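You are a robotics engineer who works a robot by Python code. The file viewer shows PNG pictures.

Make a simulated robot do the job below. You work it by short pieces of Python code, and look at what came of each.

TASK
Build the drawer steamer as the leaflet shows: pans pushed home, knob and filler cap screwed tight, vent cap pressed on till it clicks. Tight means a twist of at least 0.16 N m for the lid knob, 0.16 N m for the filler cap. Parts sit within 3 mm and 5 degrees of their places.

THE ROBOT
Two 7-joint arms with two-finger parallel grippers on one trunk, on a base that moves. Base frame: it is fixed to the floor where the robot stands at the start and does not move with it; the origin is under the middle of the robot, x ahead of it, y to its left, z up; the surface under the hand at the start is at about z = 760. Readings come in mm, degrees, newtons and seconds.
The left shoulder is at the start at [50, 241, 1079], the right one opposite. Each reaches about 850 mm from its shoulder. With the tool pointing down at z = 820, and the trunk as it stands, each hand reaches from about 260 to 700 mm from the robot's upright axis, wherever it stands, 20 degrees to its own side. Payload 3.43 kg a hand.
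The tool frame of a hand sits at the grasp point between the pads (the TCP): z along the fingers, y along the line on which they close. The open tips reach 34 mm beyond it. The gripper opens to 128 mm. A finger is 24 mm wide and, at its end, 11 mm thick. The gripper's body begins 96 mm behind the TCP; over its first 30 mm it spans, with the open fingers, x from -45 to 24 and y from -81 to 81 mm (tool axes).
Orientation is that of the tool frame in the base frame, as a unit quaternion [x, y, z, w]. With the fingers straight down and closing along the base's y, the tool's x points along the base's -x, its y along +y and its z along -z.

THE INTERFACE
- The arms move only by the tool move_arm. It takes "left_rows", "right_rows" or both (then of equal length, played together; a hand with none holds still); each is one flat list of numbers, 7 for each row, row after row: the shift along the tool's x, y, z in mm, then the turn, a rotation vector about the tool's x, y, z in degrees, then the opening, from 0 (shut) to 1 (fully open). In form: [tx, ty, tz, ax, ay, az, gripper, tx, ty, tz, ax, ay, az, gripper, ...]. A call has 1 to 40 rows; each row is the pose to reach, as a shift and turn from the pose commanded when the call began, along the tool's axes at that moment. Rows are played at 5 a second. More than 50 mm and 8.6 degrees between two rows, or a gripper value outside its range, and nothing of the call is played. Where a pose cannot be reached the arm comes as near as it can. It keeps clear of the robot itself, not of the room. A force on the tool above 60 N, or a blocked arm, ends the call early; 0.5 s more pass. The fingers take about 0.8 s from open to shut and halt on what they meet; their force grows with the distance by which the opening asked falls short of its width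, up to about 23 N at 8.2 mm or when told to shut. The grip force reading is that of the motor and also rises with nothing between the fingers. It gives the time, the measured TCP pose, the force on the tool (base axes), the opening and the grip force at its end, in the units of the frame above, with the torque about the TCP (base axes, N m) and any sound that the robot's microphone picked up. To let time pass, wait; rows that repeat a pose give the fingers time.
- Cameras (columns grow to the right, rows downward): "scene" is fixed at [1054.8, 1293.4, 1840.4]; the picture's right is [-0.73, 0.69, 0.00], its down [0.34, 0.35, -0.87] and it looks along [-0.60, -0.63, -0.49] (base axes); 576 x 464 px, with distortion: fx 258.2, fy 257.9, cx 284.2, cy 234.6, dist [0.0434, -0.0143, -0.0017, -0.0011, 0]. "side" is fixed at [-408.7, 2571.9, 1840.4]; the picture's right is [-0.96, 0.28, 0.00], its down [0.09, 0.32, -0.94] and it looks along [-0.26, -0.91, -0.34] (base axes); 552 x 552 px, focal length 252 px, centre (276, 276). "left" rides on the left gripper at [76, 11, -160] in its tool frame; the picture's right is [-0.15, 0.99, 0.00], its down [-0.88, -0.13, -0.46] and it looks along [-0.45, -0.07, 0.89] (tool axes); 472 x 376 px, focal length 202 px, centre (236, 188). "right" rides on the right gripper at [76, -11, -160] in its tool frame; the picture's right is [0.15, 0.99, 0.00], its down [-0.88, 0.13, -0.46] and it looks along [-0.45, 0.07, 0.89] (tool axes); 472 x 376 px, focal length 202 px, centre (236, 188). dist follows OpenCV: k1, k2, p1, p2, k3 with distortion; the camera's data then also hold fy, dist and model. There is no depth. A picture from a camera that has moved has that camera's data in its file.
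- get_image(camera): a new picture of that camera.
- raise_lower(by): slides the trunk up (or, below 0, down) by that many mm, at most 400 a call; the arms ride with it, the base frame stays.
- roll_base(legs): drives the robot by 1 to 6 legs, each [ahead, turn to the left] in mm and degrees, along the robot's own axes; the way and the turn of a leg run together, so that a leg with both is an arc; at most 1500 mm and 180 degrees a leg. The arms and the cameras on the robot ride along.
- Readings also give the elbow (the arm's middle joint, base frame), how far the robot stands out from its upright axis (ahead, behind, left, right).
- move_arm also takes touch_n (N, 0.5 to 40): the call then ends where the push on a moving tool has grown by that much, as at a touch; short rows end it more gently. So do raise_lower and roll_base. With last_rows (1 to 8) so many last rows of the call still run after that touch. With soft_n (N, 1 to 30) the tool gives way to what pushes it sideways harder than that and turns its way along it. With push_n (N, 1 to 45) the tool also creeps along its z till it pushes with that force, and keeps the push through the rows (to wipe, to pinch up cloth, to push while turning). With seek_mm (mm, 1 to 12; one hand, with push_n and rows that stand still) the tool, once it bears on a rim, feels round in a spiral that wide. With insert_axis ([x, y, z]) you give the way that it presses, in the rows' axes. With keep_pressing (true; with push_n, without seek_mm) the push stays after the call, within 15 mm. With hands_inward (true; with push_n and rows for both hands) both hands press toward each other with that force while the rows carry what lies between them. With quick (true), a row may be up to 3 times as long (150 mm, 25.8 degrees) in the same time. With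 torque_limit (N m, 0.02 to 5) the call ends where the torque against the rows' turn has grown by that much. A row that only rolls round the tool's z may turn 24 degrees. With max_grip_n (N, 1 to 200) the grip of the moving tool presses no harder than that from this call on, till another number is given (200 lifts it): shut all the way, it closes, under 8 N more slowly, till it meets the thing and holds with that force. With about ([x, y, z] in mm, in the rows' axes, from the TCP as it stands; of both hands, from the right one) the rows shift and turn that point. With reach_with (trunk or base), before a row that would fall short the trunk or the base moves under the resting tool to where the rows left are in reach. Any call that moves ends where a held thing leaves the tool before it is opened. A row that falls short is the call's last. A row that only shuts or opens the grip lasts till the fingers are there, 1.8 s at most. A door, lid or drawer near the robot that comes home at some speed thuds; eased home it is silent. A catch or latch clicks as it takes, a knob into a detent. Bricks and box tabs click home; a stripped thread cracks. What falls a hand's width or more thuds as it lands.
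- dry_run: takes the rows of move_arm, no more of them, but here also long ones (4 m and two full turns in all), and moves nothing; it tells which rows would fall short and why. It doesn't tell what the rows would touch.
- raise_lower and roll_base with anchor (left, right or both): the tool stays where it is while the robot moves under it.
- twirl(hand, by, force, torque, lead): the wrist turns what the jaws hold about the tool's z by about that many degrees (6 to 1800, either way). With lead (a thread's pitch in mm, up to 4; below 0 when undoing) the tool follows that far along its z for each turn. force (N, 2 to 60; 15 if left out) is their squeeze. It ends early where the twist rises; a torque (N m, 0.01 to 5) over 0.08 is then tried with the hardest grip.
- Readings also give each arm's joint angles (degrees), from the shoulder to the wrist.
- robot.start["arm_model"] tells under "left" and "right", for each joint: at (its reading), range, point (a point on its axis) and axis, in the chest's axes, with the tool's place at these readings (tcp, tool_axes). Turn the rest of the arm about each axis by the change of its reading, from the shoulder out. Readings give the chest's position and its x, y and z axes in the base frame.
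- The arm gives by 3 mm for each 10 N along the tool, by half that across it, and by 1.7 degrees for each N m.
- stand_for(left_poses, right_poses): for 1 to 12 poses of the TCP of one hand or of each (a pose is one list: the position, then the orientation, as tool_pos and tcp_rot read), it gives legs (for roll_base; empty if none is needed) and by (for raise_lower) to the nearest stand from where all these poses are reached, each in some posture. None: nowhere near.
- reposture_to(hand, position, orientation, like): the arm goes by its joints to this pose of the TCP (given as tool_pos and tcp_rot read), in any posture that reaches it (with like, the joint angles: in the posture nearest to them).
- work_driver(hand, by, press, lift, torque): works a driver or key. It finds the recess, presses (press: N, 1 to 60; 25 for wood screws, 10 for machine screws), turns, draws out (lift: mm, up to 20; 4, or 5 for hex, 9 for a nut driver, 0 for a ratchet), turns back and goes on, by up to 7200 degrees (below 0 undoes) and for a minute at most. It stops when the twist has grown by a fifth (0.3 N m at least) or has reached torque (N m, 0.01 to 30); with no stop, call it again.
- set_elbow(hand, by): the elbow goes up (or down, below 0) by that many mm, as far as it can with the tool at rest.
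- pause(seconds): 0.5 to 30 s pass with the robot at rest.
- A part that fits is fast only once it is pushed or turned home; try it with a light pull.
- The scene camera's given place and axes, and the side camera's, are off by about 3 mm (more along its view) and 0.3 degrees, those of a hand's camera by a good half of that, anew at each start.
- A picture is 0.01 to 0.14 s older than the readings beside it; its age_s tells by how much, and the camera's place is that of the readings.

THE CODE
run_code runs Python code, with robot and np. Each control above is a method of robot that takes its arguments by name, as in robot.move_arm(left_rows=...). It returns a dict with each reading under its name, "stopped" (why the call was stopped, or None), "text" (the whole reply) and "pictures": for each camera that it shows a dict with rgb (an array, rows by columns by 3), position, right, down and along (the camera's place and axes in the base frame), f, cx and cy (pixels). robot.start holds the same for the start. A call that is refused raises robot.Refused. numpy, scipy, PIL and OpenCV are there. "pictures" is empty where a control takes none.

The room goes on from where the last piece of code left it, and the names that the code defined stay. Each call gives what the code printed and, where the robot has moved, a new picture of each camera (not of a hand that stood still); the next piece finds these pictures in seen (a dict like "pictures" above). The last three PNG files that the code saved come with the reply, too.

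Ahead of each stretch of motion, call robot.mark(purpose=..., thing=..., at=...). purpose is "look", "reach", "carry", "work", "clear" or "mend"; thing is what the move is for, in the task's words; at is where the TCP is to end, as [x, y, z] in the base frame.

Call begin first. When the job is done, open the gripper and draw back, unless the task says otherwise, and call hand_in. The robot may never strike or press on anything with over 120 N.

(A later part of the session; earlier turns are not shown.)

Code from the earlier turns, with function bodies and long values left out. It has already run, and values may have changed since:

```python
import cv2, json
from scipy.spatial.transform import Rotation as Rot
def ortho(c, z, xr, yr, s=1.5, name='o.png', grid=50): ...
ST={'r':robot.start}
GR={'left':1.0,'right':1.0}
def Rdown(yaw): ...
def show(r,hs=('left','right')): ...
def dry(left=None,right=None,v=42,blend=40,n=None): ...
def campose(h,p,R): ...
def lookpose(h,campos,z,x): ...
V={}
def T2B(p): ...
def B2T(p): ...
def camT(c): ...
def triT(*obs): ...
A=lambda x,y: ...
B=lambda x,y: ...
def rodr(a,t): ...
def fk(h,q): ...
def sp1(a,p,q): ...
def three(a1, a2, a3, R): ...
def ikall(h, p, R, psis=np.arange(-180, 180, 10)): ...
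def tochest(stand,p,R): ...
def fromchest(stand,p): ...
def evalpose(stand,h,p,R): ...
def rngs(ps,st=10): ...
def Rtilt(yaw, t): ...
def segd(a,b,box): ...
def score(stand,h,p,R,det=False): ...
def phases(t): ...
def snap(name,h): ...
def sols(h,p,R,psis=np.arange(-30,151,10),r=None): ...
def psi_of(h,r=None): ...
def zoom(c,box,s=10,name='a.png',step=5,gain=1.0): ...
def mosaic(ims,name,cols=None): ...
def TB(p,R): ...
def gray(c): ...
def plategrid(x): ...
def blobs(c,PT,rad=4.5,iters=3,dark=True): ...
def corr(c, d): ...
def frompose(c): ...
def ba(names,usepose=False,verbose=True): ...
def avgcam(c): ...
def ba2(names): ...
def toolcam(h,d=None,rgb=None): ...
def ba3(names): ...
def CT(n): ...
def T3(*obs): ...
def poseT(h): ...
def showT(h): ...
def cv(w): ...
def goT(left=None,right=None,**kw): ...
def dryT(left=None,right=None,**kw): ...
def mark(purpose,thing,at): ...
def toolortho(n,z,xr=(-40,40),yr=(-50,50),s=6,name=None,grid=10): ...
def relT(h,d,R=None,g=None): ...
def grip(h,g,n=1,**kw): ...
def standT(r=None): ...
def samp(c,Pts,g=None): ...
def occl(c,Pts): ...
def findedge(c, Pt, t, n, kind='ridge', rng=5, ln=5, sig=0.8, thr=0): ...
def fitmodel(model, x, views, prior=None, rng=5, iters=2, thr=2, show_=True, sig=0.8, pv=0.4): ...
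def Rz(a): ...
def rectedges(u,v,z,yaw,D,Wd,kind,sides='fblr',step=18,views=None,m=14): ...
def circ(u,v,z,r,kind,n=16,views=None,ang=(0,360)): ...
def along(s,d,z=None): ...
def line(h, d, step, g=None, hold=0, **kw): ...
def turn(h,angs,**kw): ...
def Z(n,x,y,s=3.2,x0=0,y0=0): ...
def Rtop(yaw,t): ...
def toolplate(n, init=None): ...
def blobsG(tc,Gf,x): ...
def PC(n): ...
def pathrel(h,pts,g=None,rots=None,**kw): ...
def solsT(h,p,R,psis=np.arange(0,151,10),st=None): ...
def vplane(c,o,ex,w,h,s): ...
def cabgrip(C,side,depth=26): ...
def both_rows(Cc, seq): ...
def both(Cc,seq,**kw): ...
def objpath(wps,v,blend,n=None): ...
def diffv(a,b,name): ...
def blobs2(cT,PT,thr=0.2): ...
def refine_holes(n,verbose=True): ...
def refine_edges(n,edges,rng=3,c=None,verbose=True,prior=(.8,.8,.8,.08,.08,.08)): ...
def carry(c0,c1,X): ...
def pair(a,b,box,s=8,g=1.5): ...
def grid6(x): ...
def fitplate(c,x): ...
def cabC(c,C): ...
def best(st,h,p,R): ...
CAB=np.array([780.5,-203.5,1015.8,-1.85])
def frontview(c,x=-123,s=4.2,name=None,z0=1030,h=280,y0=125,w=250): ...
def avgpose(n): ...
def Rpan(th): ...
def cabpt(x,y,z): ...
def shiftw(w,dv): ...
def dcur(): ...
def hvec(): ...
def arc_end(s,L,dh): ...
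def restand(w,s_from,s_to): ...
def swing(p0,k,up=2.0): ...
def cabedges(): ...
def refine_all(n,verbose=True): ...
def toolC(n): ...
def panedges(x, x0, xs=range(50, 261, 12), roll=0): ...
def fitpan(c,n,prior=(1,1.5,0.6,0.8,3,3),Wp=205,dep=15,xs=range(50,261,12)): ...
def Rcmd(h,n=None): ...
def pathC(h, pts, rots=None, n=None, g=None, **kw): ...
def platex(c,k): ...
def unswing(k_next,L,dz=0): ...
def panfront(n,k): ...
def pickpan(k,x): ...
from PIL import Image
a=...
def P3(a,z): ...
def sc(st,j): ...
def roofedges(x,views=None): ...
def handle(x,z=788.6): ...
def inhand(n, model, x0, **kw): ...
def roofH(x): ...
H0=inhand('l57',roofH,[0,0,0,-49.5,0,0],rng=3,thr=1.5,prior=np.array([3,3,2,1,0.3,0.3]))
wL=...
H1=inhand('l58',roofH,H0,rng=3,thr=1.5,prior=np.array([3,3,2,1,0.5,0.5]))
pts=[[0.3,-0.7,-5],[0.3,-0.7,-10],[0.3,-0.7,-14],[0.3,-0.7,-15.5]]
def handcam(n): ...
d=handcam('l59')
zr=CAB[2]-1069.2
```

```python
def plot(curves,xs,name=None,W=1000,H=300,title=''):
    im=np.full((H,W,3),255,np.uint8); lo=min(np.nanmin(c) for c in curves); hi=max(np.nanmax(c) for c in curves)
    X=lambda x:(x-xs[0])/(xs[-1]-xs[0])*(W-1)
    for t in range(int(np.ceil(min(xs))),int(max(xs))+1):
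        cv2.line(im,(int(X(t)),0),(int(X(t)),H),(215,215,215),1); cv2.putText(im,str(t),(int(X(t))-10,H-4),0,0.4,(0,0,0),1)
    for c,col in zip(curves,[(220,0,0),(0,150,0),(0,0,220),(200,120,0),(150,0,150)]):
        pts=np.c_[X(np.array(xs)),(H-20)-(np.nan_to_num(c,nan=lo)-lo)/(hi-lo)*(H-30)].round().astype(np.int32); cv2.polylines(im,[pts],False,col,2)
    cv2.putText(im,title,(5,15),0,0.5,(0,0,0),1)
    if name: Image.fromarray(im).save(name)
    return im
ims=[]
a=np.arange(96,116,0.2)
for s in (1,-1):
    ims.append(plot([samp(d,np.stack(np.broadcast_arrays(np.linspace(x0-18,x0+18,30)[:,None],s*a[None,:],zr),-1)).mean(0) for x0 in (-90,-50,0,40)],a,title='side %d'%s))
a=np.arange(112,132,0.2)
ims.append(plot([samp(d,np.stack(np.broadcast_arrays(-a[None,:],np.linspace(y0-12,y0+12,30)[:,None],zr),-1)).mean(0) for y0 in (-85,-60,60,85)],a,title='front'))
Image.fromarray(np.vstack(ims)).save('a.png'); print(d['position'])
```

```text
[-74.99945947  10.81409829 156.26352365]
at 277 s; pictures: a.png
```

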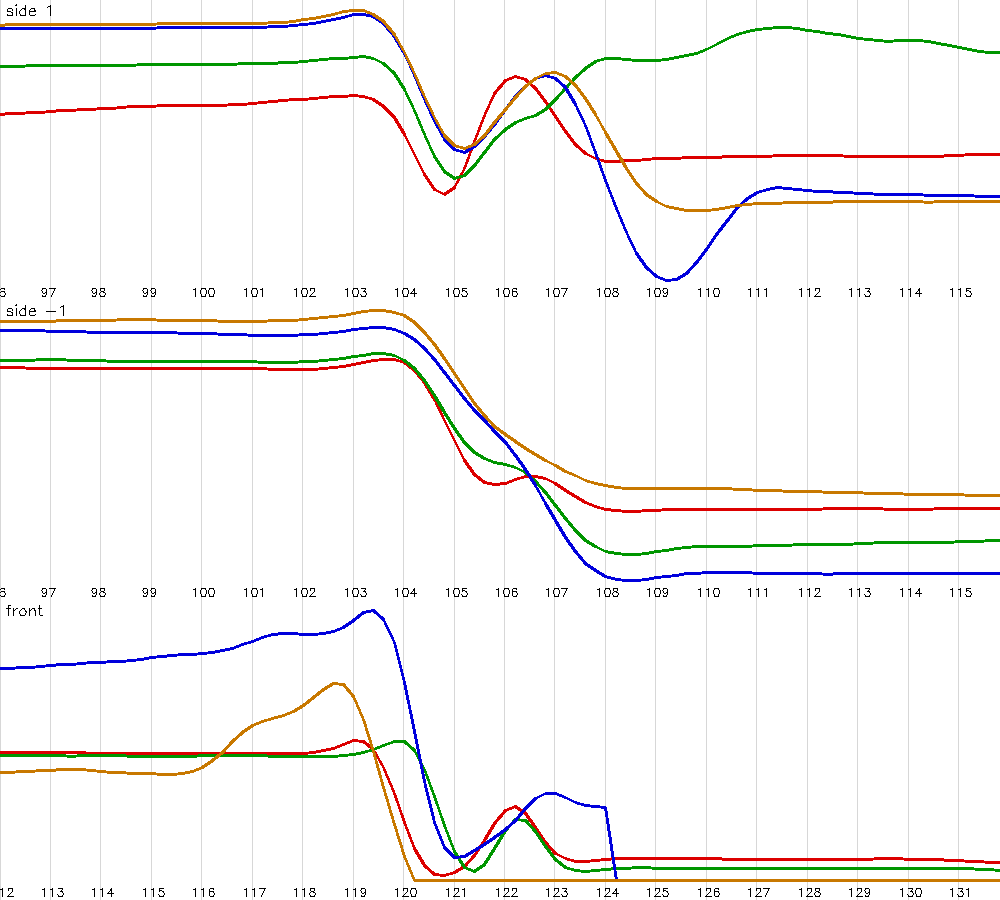

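```python
zs=[0,0.8,2,3.5,5.5,8,12,16,20,24,28,31,33,34.5,36,37.2,38.4,39.6,41]
pts=[[-1.7,0.4,-z] for z in zs]
r=pathC('left',pts,[[0,0,0.2]]*len(zs),'l59',touch_n=3)
snap('l60','left'); snap('r60','right'); print(toolC('l60')[0])
H3=inhand('l60',roofH,H1,rng=2,thr=1.5,prior=np.array([3,3,2,1,0.5,0.5]))
Image.fromarray(V['l60']['rgb'][0:250,50:400]).resize((1400,1000),Image.BICUBIC).save('a.png')
```

```text
t 278.5 stopped: stopped in row 6 (left hand): the force on the tool changed by as much as was asked; the commanded pose now lies on the row's line, as far along as the tool got
left [699.8, -399.4, 1065.6] [0.144, 0.99, 0.0, 0.002] F [0.2, -0.3, -1.5] T [0.02, 0.02, -0.04] w 11.7 gf 23.0 q [104.6, 11.1, -100.1, 68.7, 105.8, -88.5, 62.6] elb [625.2, -104.9, 1303.2]
left joints allow a turn about the tool's z of: [230.0, -110.0] | trunk travel left (down, up): [-400.0, 1.0] | robot x, y, heading: [190.5, -230.9, -22.9] | stands out: [580.0, 280.0, 349.0, 612.0] | chest position: [191.3, -229.9, 1228.7] | chest axes: [[0.9203, -0.3913, -0.0002], [0.3913, 0.9203, -0.0001], [0.0002, 0.0, 1.0]] | stops so far: 2 | stopped in row 6 (left hand): the force on the tool changed by as much as was asked; the commanded pose now lies on the row's line, as far along as the tool got
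left T [ 779.3 -204.7 1065.6] z [ 0.004   0.0005 -1.    ] y [0.0271 0.9996 0.0006] F [ 0.3 -0.2 -1.5] M [ 0.01  0.02 -0.04] psi 104 elbowT [ 631.   60. 1303.]
[  -1.88530537   -0.15912641 1065.75400443]
fit [ -0.38   0.74  -0.1  -50.79   0.03   0.43] sd [0.21 0.48 0.1  0.23 0.53 0.21] n {'l': 27} mad 0.13
at 279 s; pictures: scene, left, side, a.png
```

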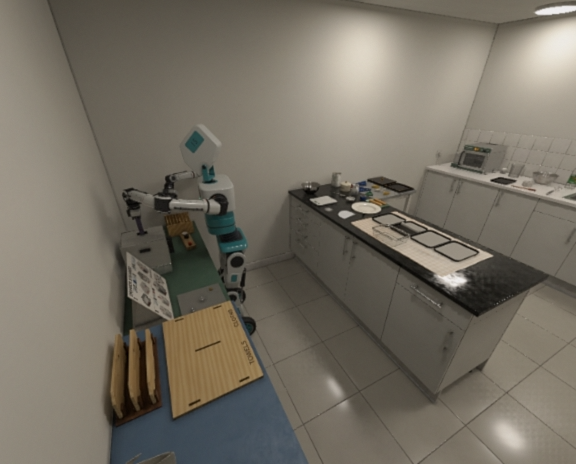

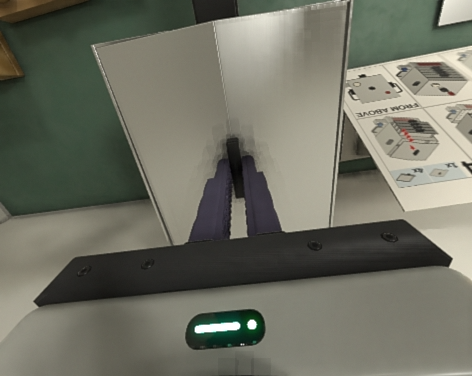

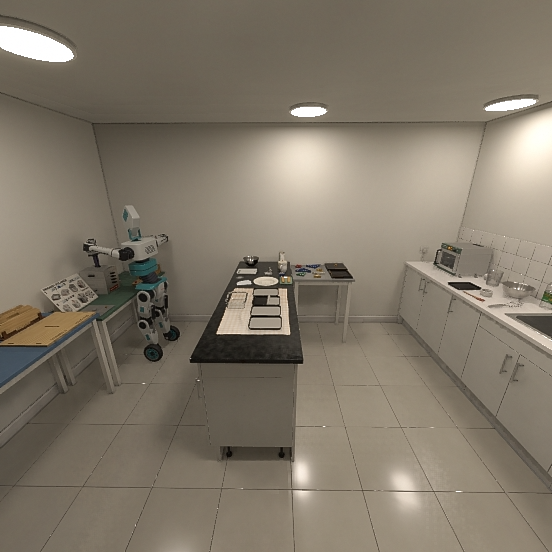

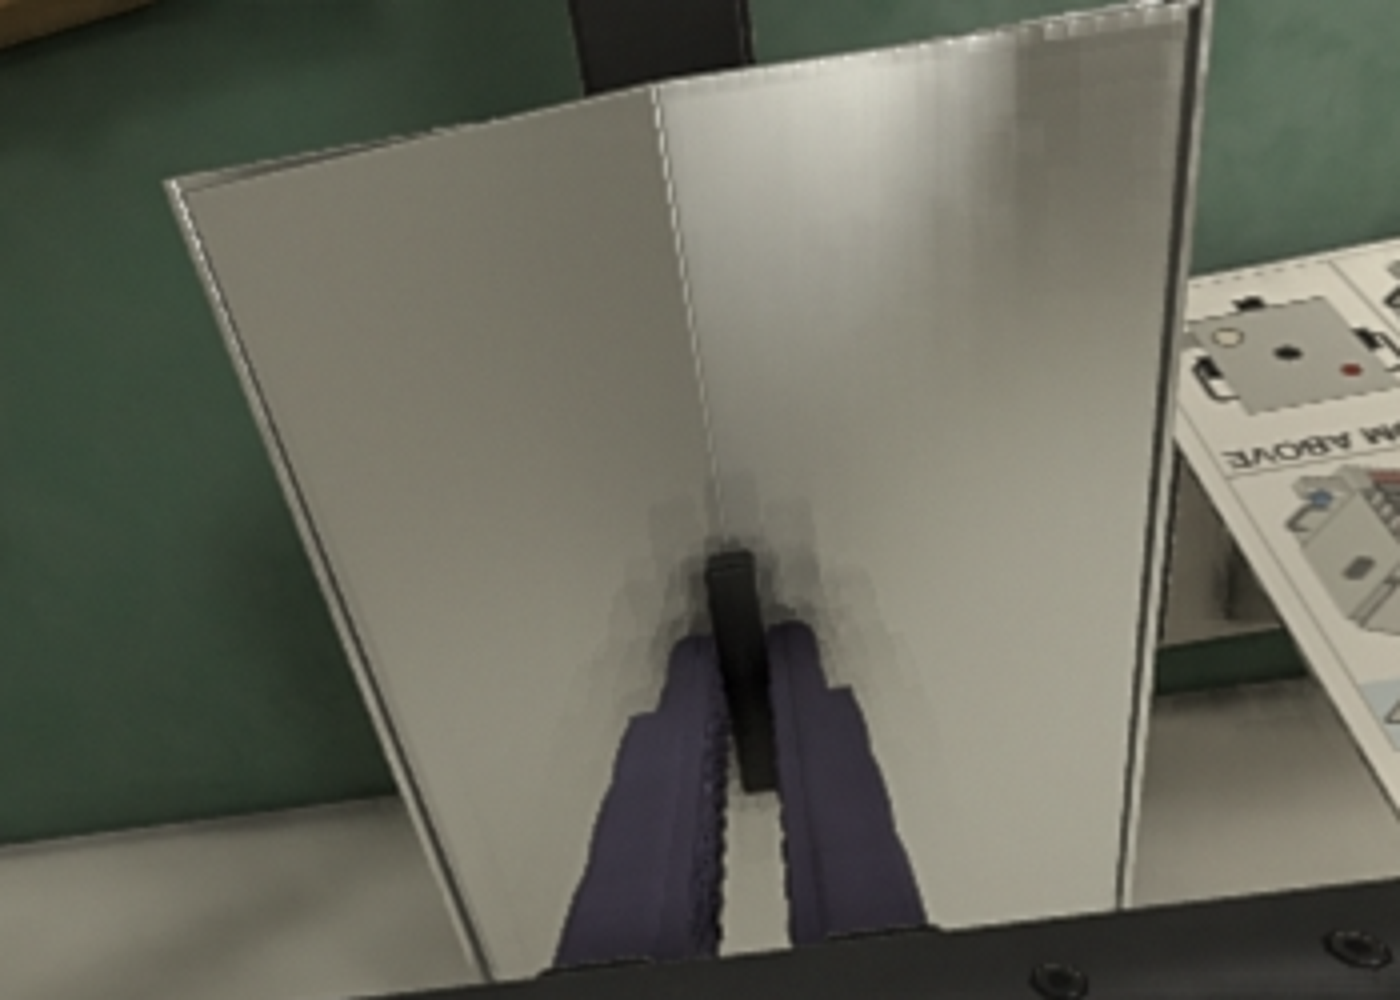

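```python
def rimprof(n,zr,name='a.png'):
    d=handcam(n); ims=[]
    a=np.arange(96,116,0.2)
    for s in (1,-1):
        ims.append(plot([samp(d,np.stack(np.broadcast_arrays(np.linspace(x0-18,x0+18,30)[:,None],s*a[None,:],zr),-1)).mean(0) for x0 in (-90,-50,0,40)],a,title='side %d'%s))
    a=np.arange(112,132,0.2)
    ims.append(plot([samp(d,np.stack(np.broadcast_arrays(-a[None,:],np.linspace(y0-10,y0+10,30)[:,None],zr),-1)).mean(0) for y0 in (-88,-60,60,88)],a,title='front'))
    Image.fromarray(np.vstack(ims)).save(name)
rimprof('l60',CAB[2]-1065.7)
r=robot.pause(seconds=0.5) if False else None
print(ST['r']['left_wrist_force'],ST['r']['left_torque'],toolC('l60')[1].as_euler('zyx',degrees=True))
```

```text
[0.2, -0.3, -1.5] [0.02, 0.02, -0.04] [ 179.75519972    0.11414153 -179.99966991]
at 279 s; pictures: a.png
```

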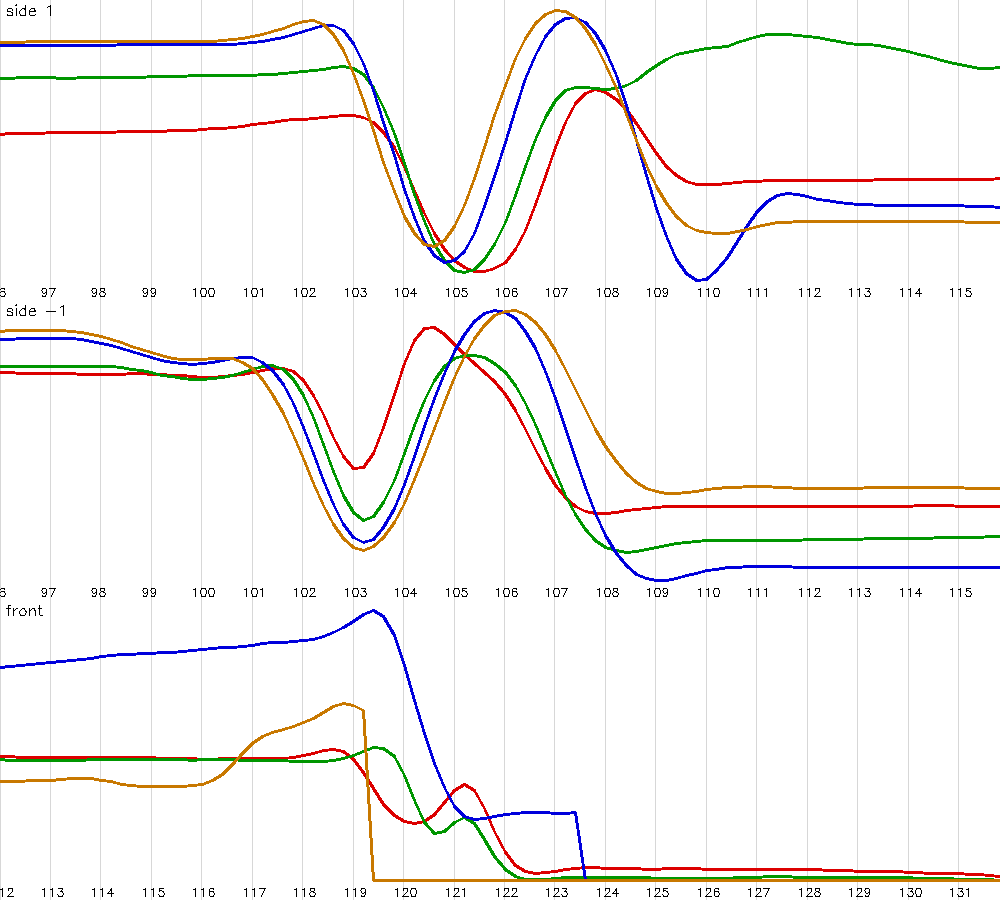

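```python
zs=[-0.5,-0.5,0.5,1.5,3,5,8,12,16,20,24,27,29.5,31,32.5,33.7,35,36.2,37.5]
pts=[[1.3,0.3,-z] for z in zs]
r=pathC('left',pts,[[0,0,-0.3]]*len(zs),'l60',touch_n=3)
snap('l61','left'); snap('r61','right'); print(toolC('l61')[0])
H3=inhand('l61',roofH,H1,rng=2,thr=1.5,prior=np.array([3,3,2,1,0.5,0.5]))
Image.fromarray(V['l61']['rgb'][0:250,50:400]).resize((1400,1000),Image.BICUBIC).save('a.png')
```

```text
t 282.3 stopped: stopped in row 16 (left hand): the force on the tool changed by as much as was asked; the commanded pose now lies on the row's line, as far along as the tool got
left [700.5, -398.0, 1034.7] [0.148, 0.989, -0.001, 0.004] F [-0.3, -1.0, -2.0] T [0.01, -0.01, 0.0] w 11.7 gf 22.4 q [101.7, 11.6, -100.9, 70.1, 103.4, -85.9, 63.0] elb [626.1, -104.6, 1284.8]
left joints allow a turn about the tool's z of: [230.0, -110.0] | trunk travel left (down, up): [-400.0, 1.0] | robot x, y, heading: [190.5, -230.9, -22.9] | stands out: [579.0, 280.0, 352.0, 612.0] | chest position: [191.3, -230.0, 1228.7] | chest axes: [[0.9203, -0.3913, -0.0002], [0.3913, 0.9203, 0.0], [0.0002, 0.0, 1.0]] | stops so far: 2 | stopped in row 16 (left hand): the force on the tool changed by as much as was asked; the commanded pose now lies on the row's line, as far along as the tool got
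left T [ 779.6 -203.1 1034.7] z [ 0.0082 -0.0011 -1.    ] y [ 0.0353  0.9994 -0.0008] F [-0. -1. -2.] M [ 0.01 -0.01  0.  ] psi 104 elbowT [ 632.   61. 1285.]
[  -1.56225837    0.71766068 1034.90954126]
fit [  1.9    0.14  -0.03 -51.2   -0.02  -0.05] sd [0.2  0.45 0.1  0.23 0.49 0.19] n {'l': 28} mad 0.05
at 282 s; pictures: scene, left, side, a.png
```

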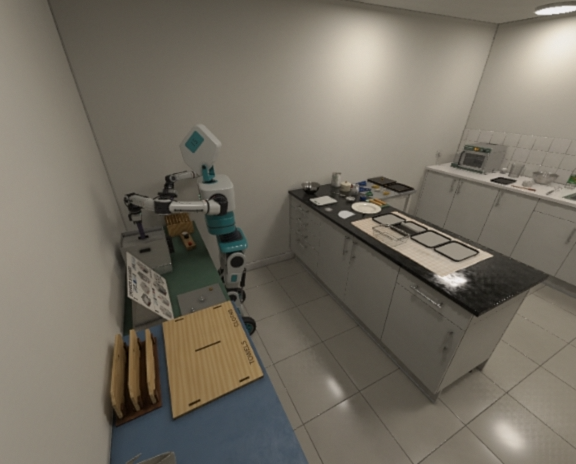

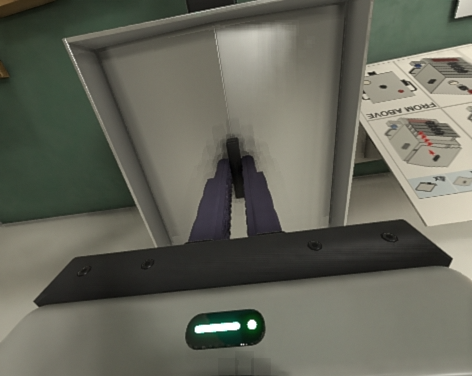

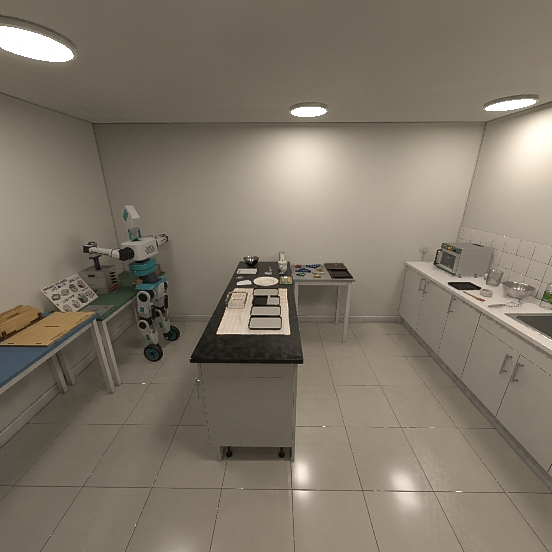

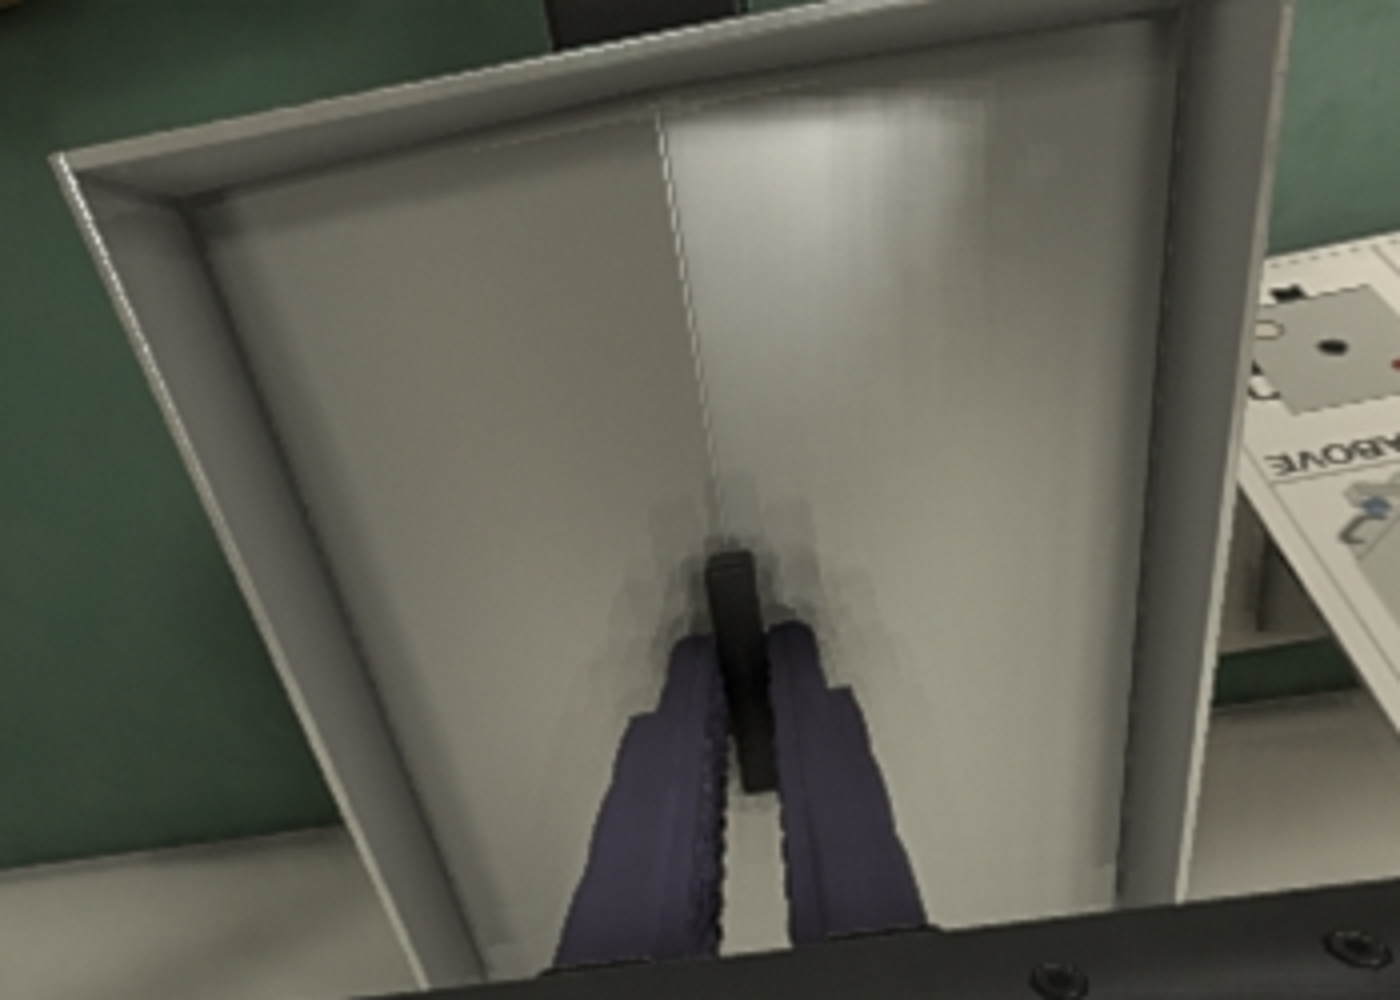

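```python
LV=['l55','l56','l1','l0','r1','l6']
LD=fitmodel(lambda x:rectedges(x[0],x[1],x[2],x[3],x[4],x[5],'down'),[557,292,770,-1,247,217],LV,rng=7,thr=3,prior=np.array([10,10,10,3,6,6]))
LD=fitmodel(lambda x:rectedges(x[0],x[1],x[2],x[3],x[4],x[5],'down'),LD,LV,rng=4,thr=3,prior=np.array([10,10,10,3,6,6]))
ims=[ortho(CT(n),LD[2],(410,700),(160,420),s=2,name=None) for n in ('l55','l1','l0','r1')]
Image.fromarray(np.vstack([np.hstack(ims[:2]),np.hstack(ims[2:])])).save('a.png')
zoom(V['l56'],(395,45,472,165),9,'b.png')
```

```text
fit [556.02 289.07 769.03  -0.76 247.09 216.94] sd [0.36 0.45 0.65 0.05 0.37 0.33] n {'l55': 22, 'l56': 10, 'l1': 22, 'l0': 30, 'r1': 11, 'l6': 8} mad 0.10
fit [556.07 289.11 768.93  -0.76 247.15 216.97] sd [0.36 0.44 0.65 0.05 0.37 0.33] n {'l55': 22, 'l56': 10, 'l1': 23, 'l0': 30, 'r1': 11, 'l6': 8} mad 0.11
at 282 s; pictures: a.png, b.png
```

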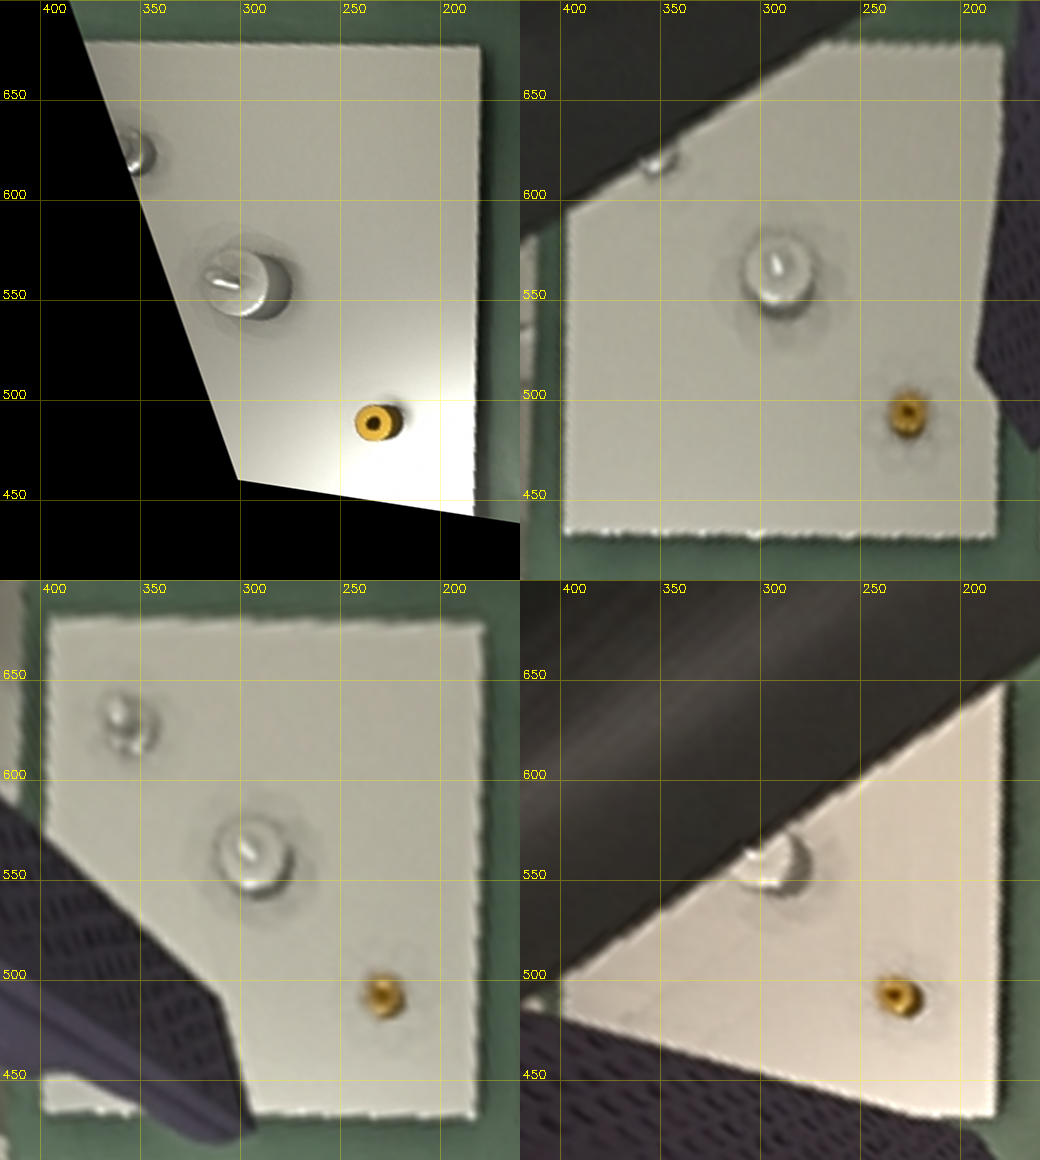

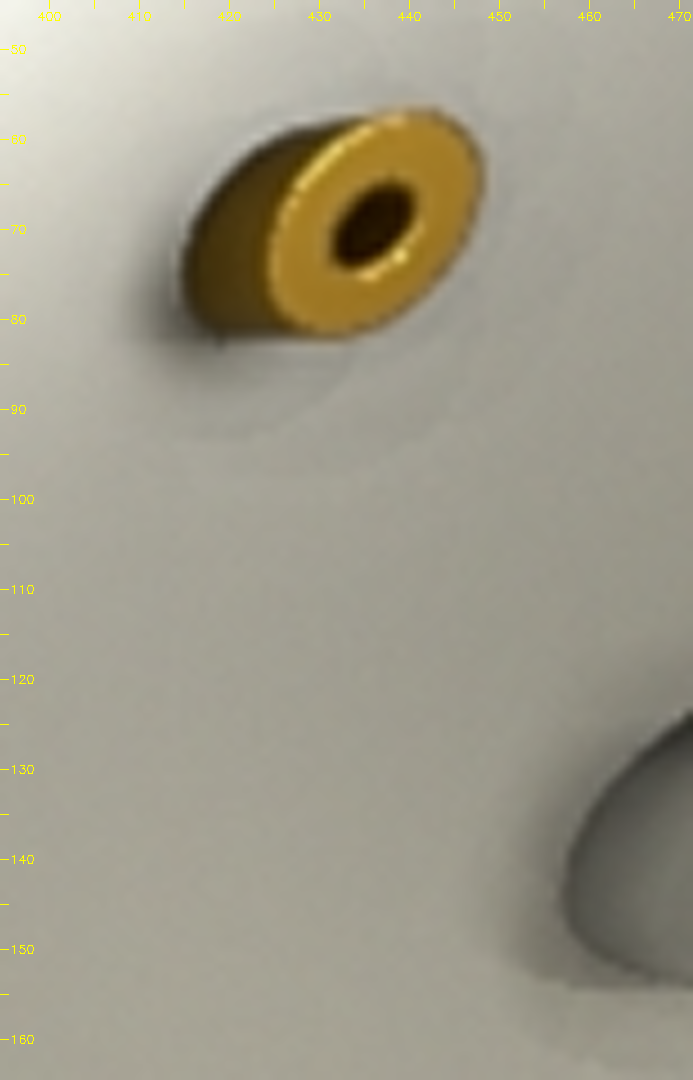

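```python
p,R=poseT('left'); Rl=Rdown(-0.76)
wL=[(p+[0,0,48],None,30/128),([690,-20,1060],None,40/128),([615,200,945],Rl,54/128),([574,289,872],Rl,54/128)]
print(dryT(left=wL)['text'])
back=[([556,289,805],Rl),([557,287,835],Rl),([595,170,895],Rl),([632,75,990],Rl),([655,60,1095],Rl),([720,-70,1100],Rdown(-1.85)),(cabpt(0,0,1075),Rdown(-1.85))]
st=standT()
for a in wL+back: print(np.round(a[0]),best(st,'left',np.array(a[0],float),Rl))
try: print(dryT(left=wL+back,v=120)['text'])
except Exception as e: print(e)
```

```text
every row is in reach
every row is in reach
[ 780. -203. 1083.] psi [(60, 150)] best 120 m31 q[115, 8, -114, 67, 121, -82, 59] E[613, 45, 1350] cl136 D530
[ 690  -20 1060] psi [(70, 130)] best 110 m28 q[123, 46, -118, 111, 110, -79, 65] E[550, 242, 1345] cl179 D377
[615 200 945] psi [(-60, -60), (60, 90)] best 80 m19 q[-22, 76, 21, 124, 78, -95, 35] E[361, 360, 1159] cl264 D323
[574 289 872] psi [(-60, -50), (50, 90), (150, 150)] best 80 m19 q[-47, 62, 39, 116, 68, -88, 14] E[280, 348, 1125] cl297 D358
[556 289 805] psi [(-60, -20), (20, 100), (140, 140)] best 70 m26 q[-37, 48, 29, 112, 54, -89, 6] E[257, 310, 1059] cl246 D374
[557 287 835] psi [(-60, -40), (40, 90), (150, 150)] best 70 m22 q[-39, 50, 33, 115, 58, -92, 8] E[258, 317, 1070] cl257 D359
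[595 170 895] psi [(50, 90)] best 80 m16 q[-19, 72, 8, 128, 69, -91, 40] E[357, 353, 1133] cl233 D305
[632  75 990] psi [(70, 110)] best 90 m16 q[89, 73, -90, 128, 90, -90, 62] E[476, 332, 1227] cl209 D304
[ 655   60 1095] psi [(80, 110)] best 100 m24 q[132, 63, -118, 119, 110, -90, 59] E[486, 309, 1324] cl180 D343
[ 720  -70 1100] psi [(70, 140)] best 110 m30 q[121, 36, -111, 99, 114, -85, 64] E[577, 194, 1357] cl171 D426
[ 780. -204. 1075.] psi [(60, 150)] best 120 m31 q[114, 8, -115, 67, 120, -81, 59] E[615, 45, 1346] cl137 D530
every row is in reach
every row is in reach
at 282 s; pictures: scene, side
```

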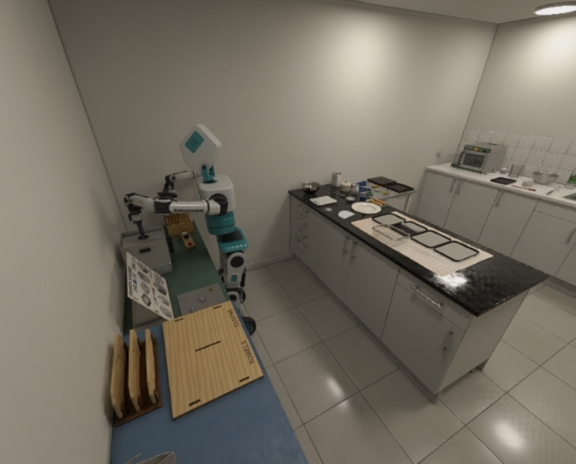

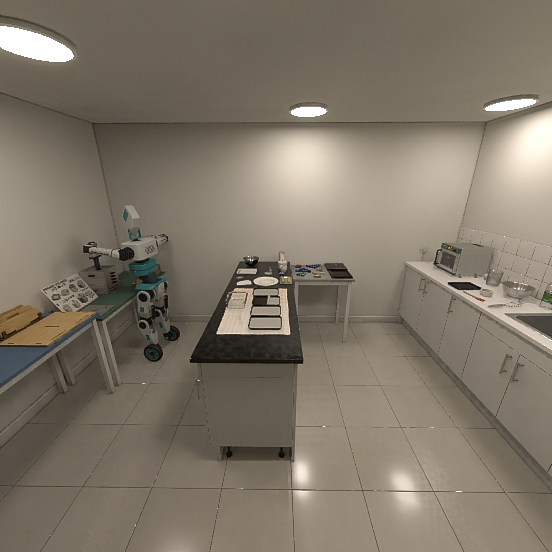

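```python
mark('clear','roof',p+[0,0,48])
r=robot.move_arm(left_rows=[0,0,0.6,0,0,0,0, 0,0,0.6,0,0,0,26/128, 0,0,0.6,0,0,0,26/128]); ST['r']=r; GR['left']=26/128; show(r,['left']); showT('left')
snap('l62','left')
dd=np.abs(V['l62']['rgb'].astype(int)-V['l61']['rgb'].astype(int)).max(2)
Image.fromarray(np.hstack([V['l62']['rgb'][:260],np.dstack([np.clip(dd[:260]*4,0,255).astype(np.uint8)]*3)])).resize((1416,390)).save('a.png')
```

```text
t 283.3 stopped: None
left [700.2, -398.2, 1033.9] [0.148, 0.989, 0.002, -0.001] F [0.4, -0.1, 0.1] T [0.0, -0.01, 0.03] w 25.8 gf 0.0 q [101.4, 11.2, -100.9, 69.3, 103.6, -86.3, 62.5] elb [627.6, -106.2, 1286.1]
left joints allow a turn about the tool's z of: [230.0, -110.0] | trunk travel left (down, up): [-400.0, 1.0] | robot x, y, heading: [190.5, -230.9, -22.9] | stands out: [581.0, 280.0, 350.0, 612.0] | chest position: [191.1, -229.9, 1228.8] | chest axes: [[0.9202, -0.3913, 0.0], [0.3913, 0.9202, 0.0], [0.0, 0.0, 1.0]] | stops so far: 2
left T [ 779.4 -203.4 1033.9] z [-0.0024  0.0037 -1.    ] y [0.0353 0.9994 0.0037] F [0.4 0.  0.1] M [ 0.   -0.01  0.03] psi 104 elbowT [ 634.   60. 1286.]
at 283 s; pictures: scene, left, side, a.png
```

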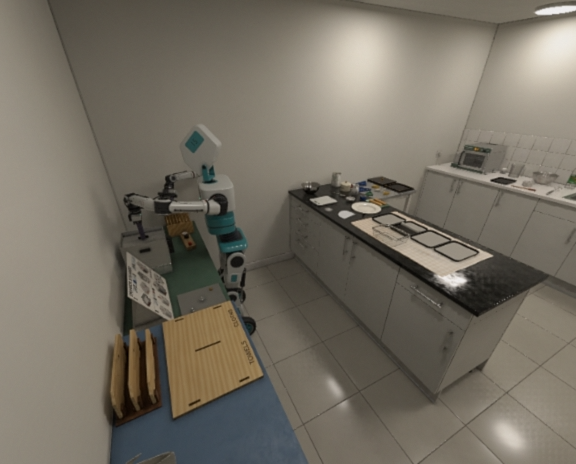

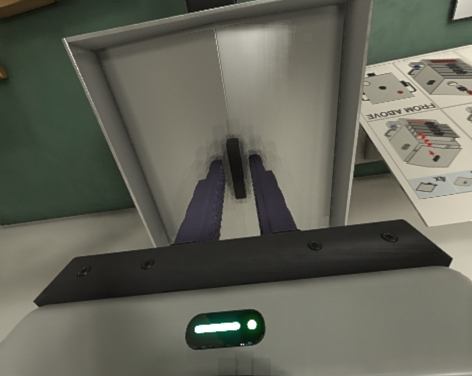

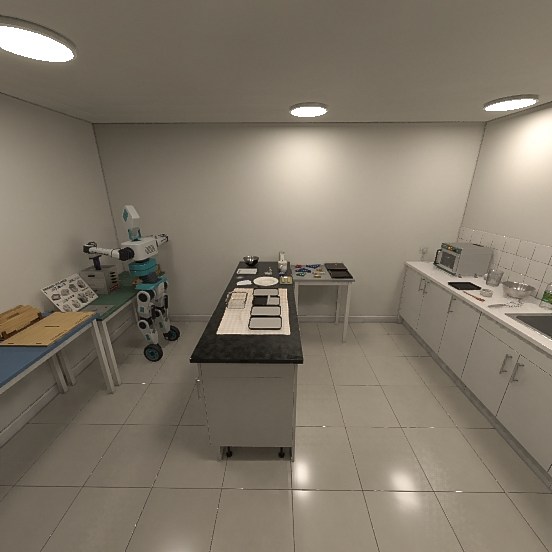

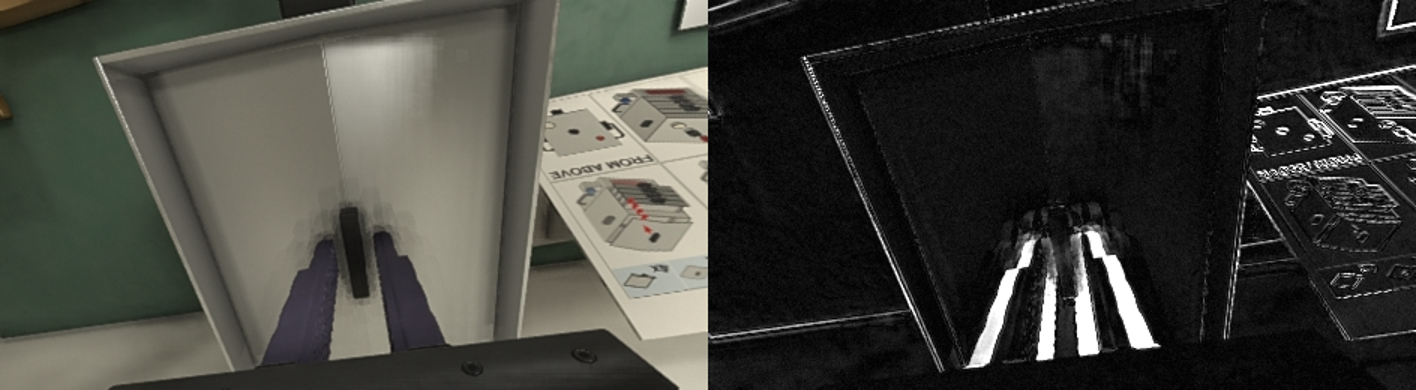

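```python
for n in ('l61','l62'):
    fitmodel(lambda x:rectedges(x[0],x[1],x[2],x[3],243,213,'ridge','flr'),CAB,{'l':CT(n)},rng=3,pv=0.01,thr=1)
    fitmodel(lambda x:rectedges(x[0],x[1],x[2],x[3],246,216,'down','flr'),CAB,{'l':CT(n)},rng=2,pv=0.01,thr=1)
p,R=poseT('left')
wL=[(p+[0,0,50],None,32/128),([690,-20,1068],None,42/128),([622,110,935],Rl,54/128),([574,289,868],Rl,54/128)]
print(dryT(left=wL)['text'])
mark('reach','lid',[556,289,805])
r=goT(left=wL,v=44,blend=35)
snap('l63','left')
Image.fromarray(V['l63']['rgb'][0:250,90:400]).resize((1240,1000),Image.BICUBIC).save('a.png')
```

```text
fit [ 780.01 -202.26 1014.91   -2.01] sd [0.24 0.16 0.25 0.18] n {'l': 22} mad 0.20
fit [ 780.46 -202.3  1014.74   -1.9 ] sd [0.24 0.14 0.22 0.16] n {'l': 20} mad 0.08
fit [ 779.82 -202.18 1015.46   -2.04] sd [0.25 0.16 0.25 0.18] n {'l': 22} mad 0.21
fit [ 780.26 -202.17 1015.2    -1.94] sd [0.26 0.15 0.23 0.18] n {'l': 21} mad 0.13
every row is in reach
every row is in reach
t 287.4 stopped: None
left [627.8, 129.3, 865.0] [0.137, 0.991, -0.002, -0.002] F [-0.1, -0.1, -1.2] T [-0.02, 0.01, -0.01] w 53.6 gf 0.1 q [89.6, 105.0, -114.4, 115.9, 78.9, -67.8, 20.3] elb [397.3, 275.4, 1218.0]
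left joints allow a turn about the tool's z of: [190.0, -150.0] | trunk travel left (down, up): [-400.0, 1.0] | robot x, y, heading: [190.5, -230.9, -22.9] | stands out: [447.0, 280.0, 602.0, 612.0] | chest position: [192.4, -229.2, 1226.0] | chest axes: [[0.9203, -0.3913, 0.0], [0.3913, 0.9203, 0.0], [0.0, 0.0, 1.0]] | stops so far: 2
left T [572.9 287.4 865. ] z [-0.0035 -0.0045 -1.    ] y [ 0.0129  0.9999 -0.0045] F [-0.1 -0.1 -1.2] M [-0.02  0.   -0.01] psi 104 elbowT [ 312.  369. 1218.]
at 287 s; pictures: scene, left, side, a.png
```

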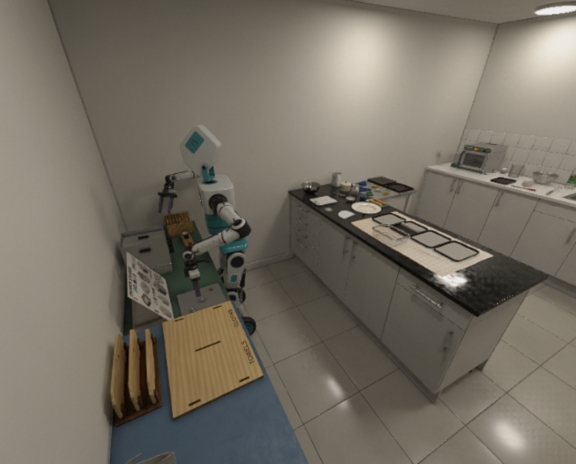

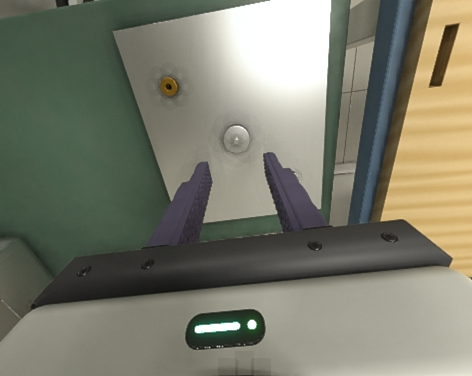

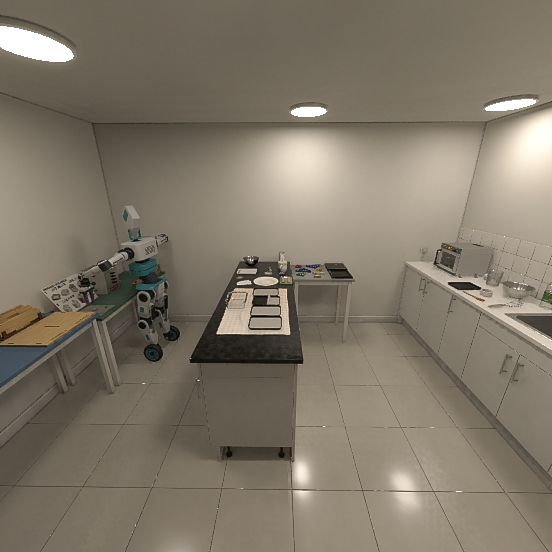

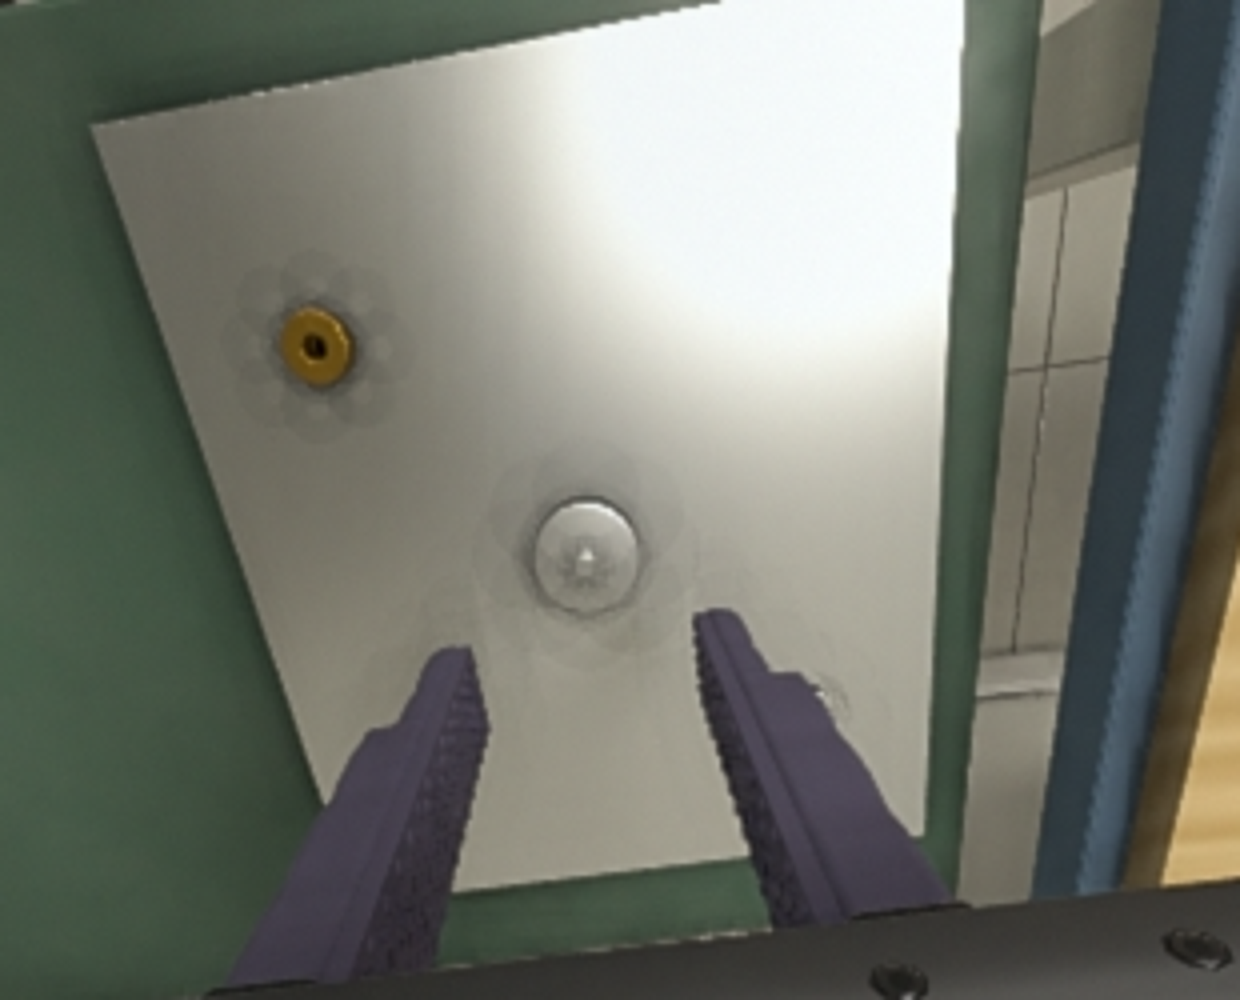

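```python
print(avgpose('l63')[0])
LV=['l63','l55','l56','l1','l0','r1','l6']
LD=fitmodel(lambda x:rectedges(x[0],x[1],x[2],x[3],x[4],x[5],'down'),LD,LV,rng=4,thr=3,prior=np.array([10,10,10,3,6,6]))
x1=fitmodel(lambda x:rectedges(x[0],x[1],x[2],x[3],LD[4],LD[5],'down'),LD[:4],{'l':CT('l63')},rng=4,thr=3,pv=0.01)
x1=fitmodel(lambda x:rectedges(x[0],x[1],x[2],x[3],LD[4],LD[5],'down'),LD[:4],{'l':PC('l63')},rng=4,thr=3,pv=0.01)
# port hole centre, triangulated
def blobc(n,box,f):
    x0,y0,x1_,y1=box; im=V[n]['rgb'][y0:y1,x0:x1_].astype(float); w=f(im); Y,X=np.mgrid[y0:y1,x0:x1_]; return (w*X).sum()/w.sum(),(w*Y).sum()/w.sum()
dark=lambda im:np.clip((np.percentile(im[...,0],75)+im[...,0].min())/2-im[...,0],0,None)
a=blobc('l63',(164,82,174,92),dark); b=blobc('l56',(430,63,442,76),dark); c=blobc('l55',(388,42,399,52),dark)
print(a,b,c); print(T3(('l63',*a),('l56',*b),('l55',*c)))
ortho(CT('l63'),783,(470,590),(205,320),s=8,name='a.png',grid=10)
ortho(CT('l55'),783,(470,590),(205,320),s=8,name='b.png',grid=10)
```

```text
[572.51025966 287.58925763 865.08884112]
fit [556.16 289.42 768.36  -0.78 247.26 217.02] sd [0.28 0.33 0.47 0.05 0.32 0.27] n {'l63': 35, 'l55': 22, 'l56': 10, 'l1': 23, 'l0': 30, 'r1': 11, 'l6': 8} mad 0.10
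fit [556.03 289.48 767.88  -0.83] sd [0.14 0.11 0.18 0.1 ] n {'l': 35} mad 0.03
fit [556.22 289.14 767.85  -0.76] sd [0.14 0.1  0.18 0.09] n {'l': 35} mad 0.05
(np.float64(168.62403774521977), np.float64(86.39309659796375)) (np.float64(435.8387334315169), np.float64(69.62113402061856)) (np.float64(393.27124889456616), np.float64(46.86646359437948))
(array([488.9, 227.2, 778.9]), [[-0.0, 0.1], [-0.3, -0.2], [0.3, -0.0]])
at 287 s; pictures: a.png, b.png
```

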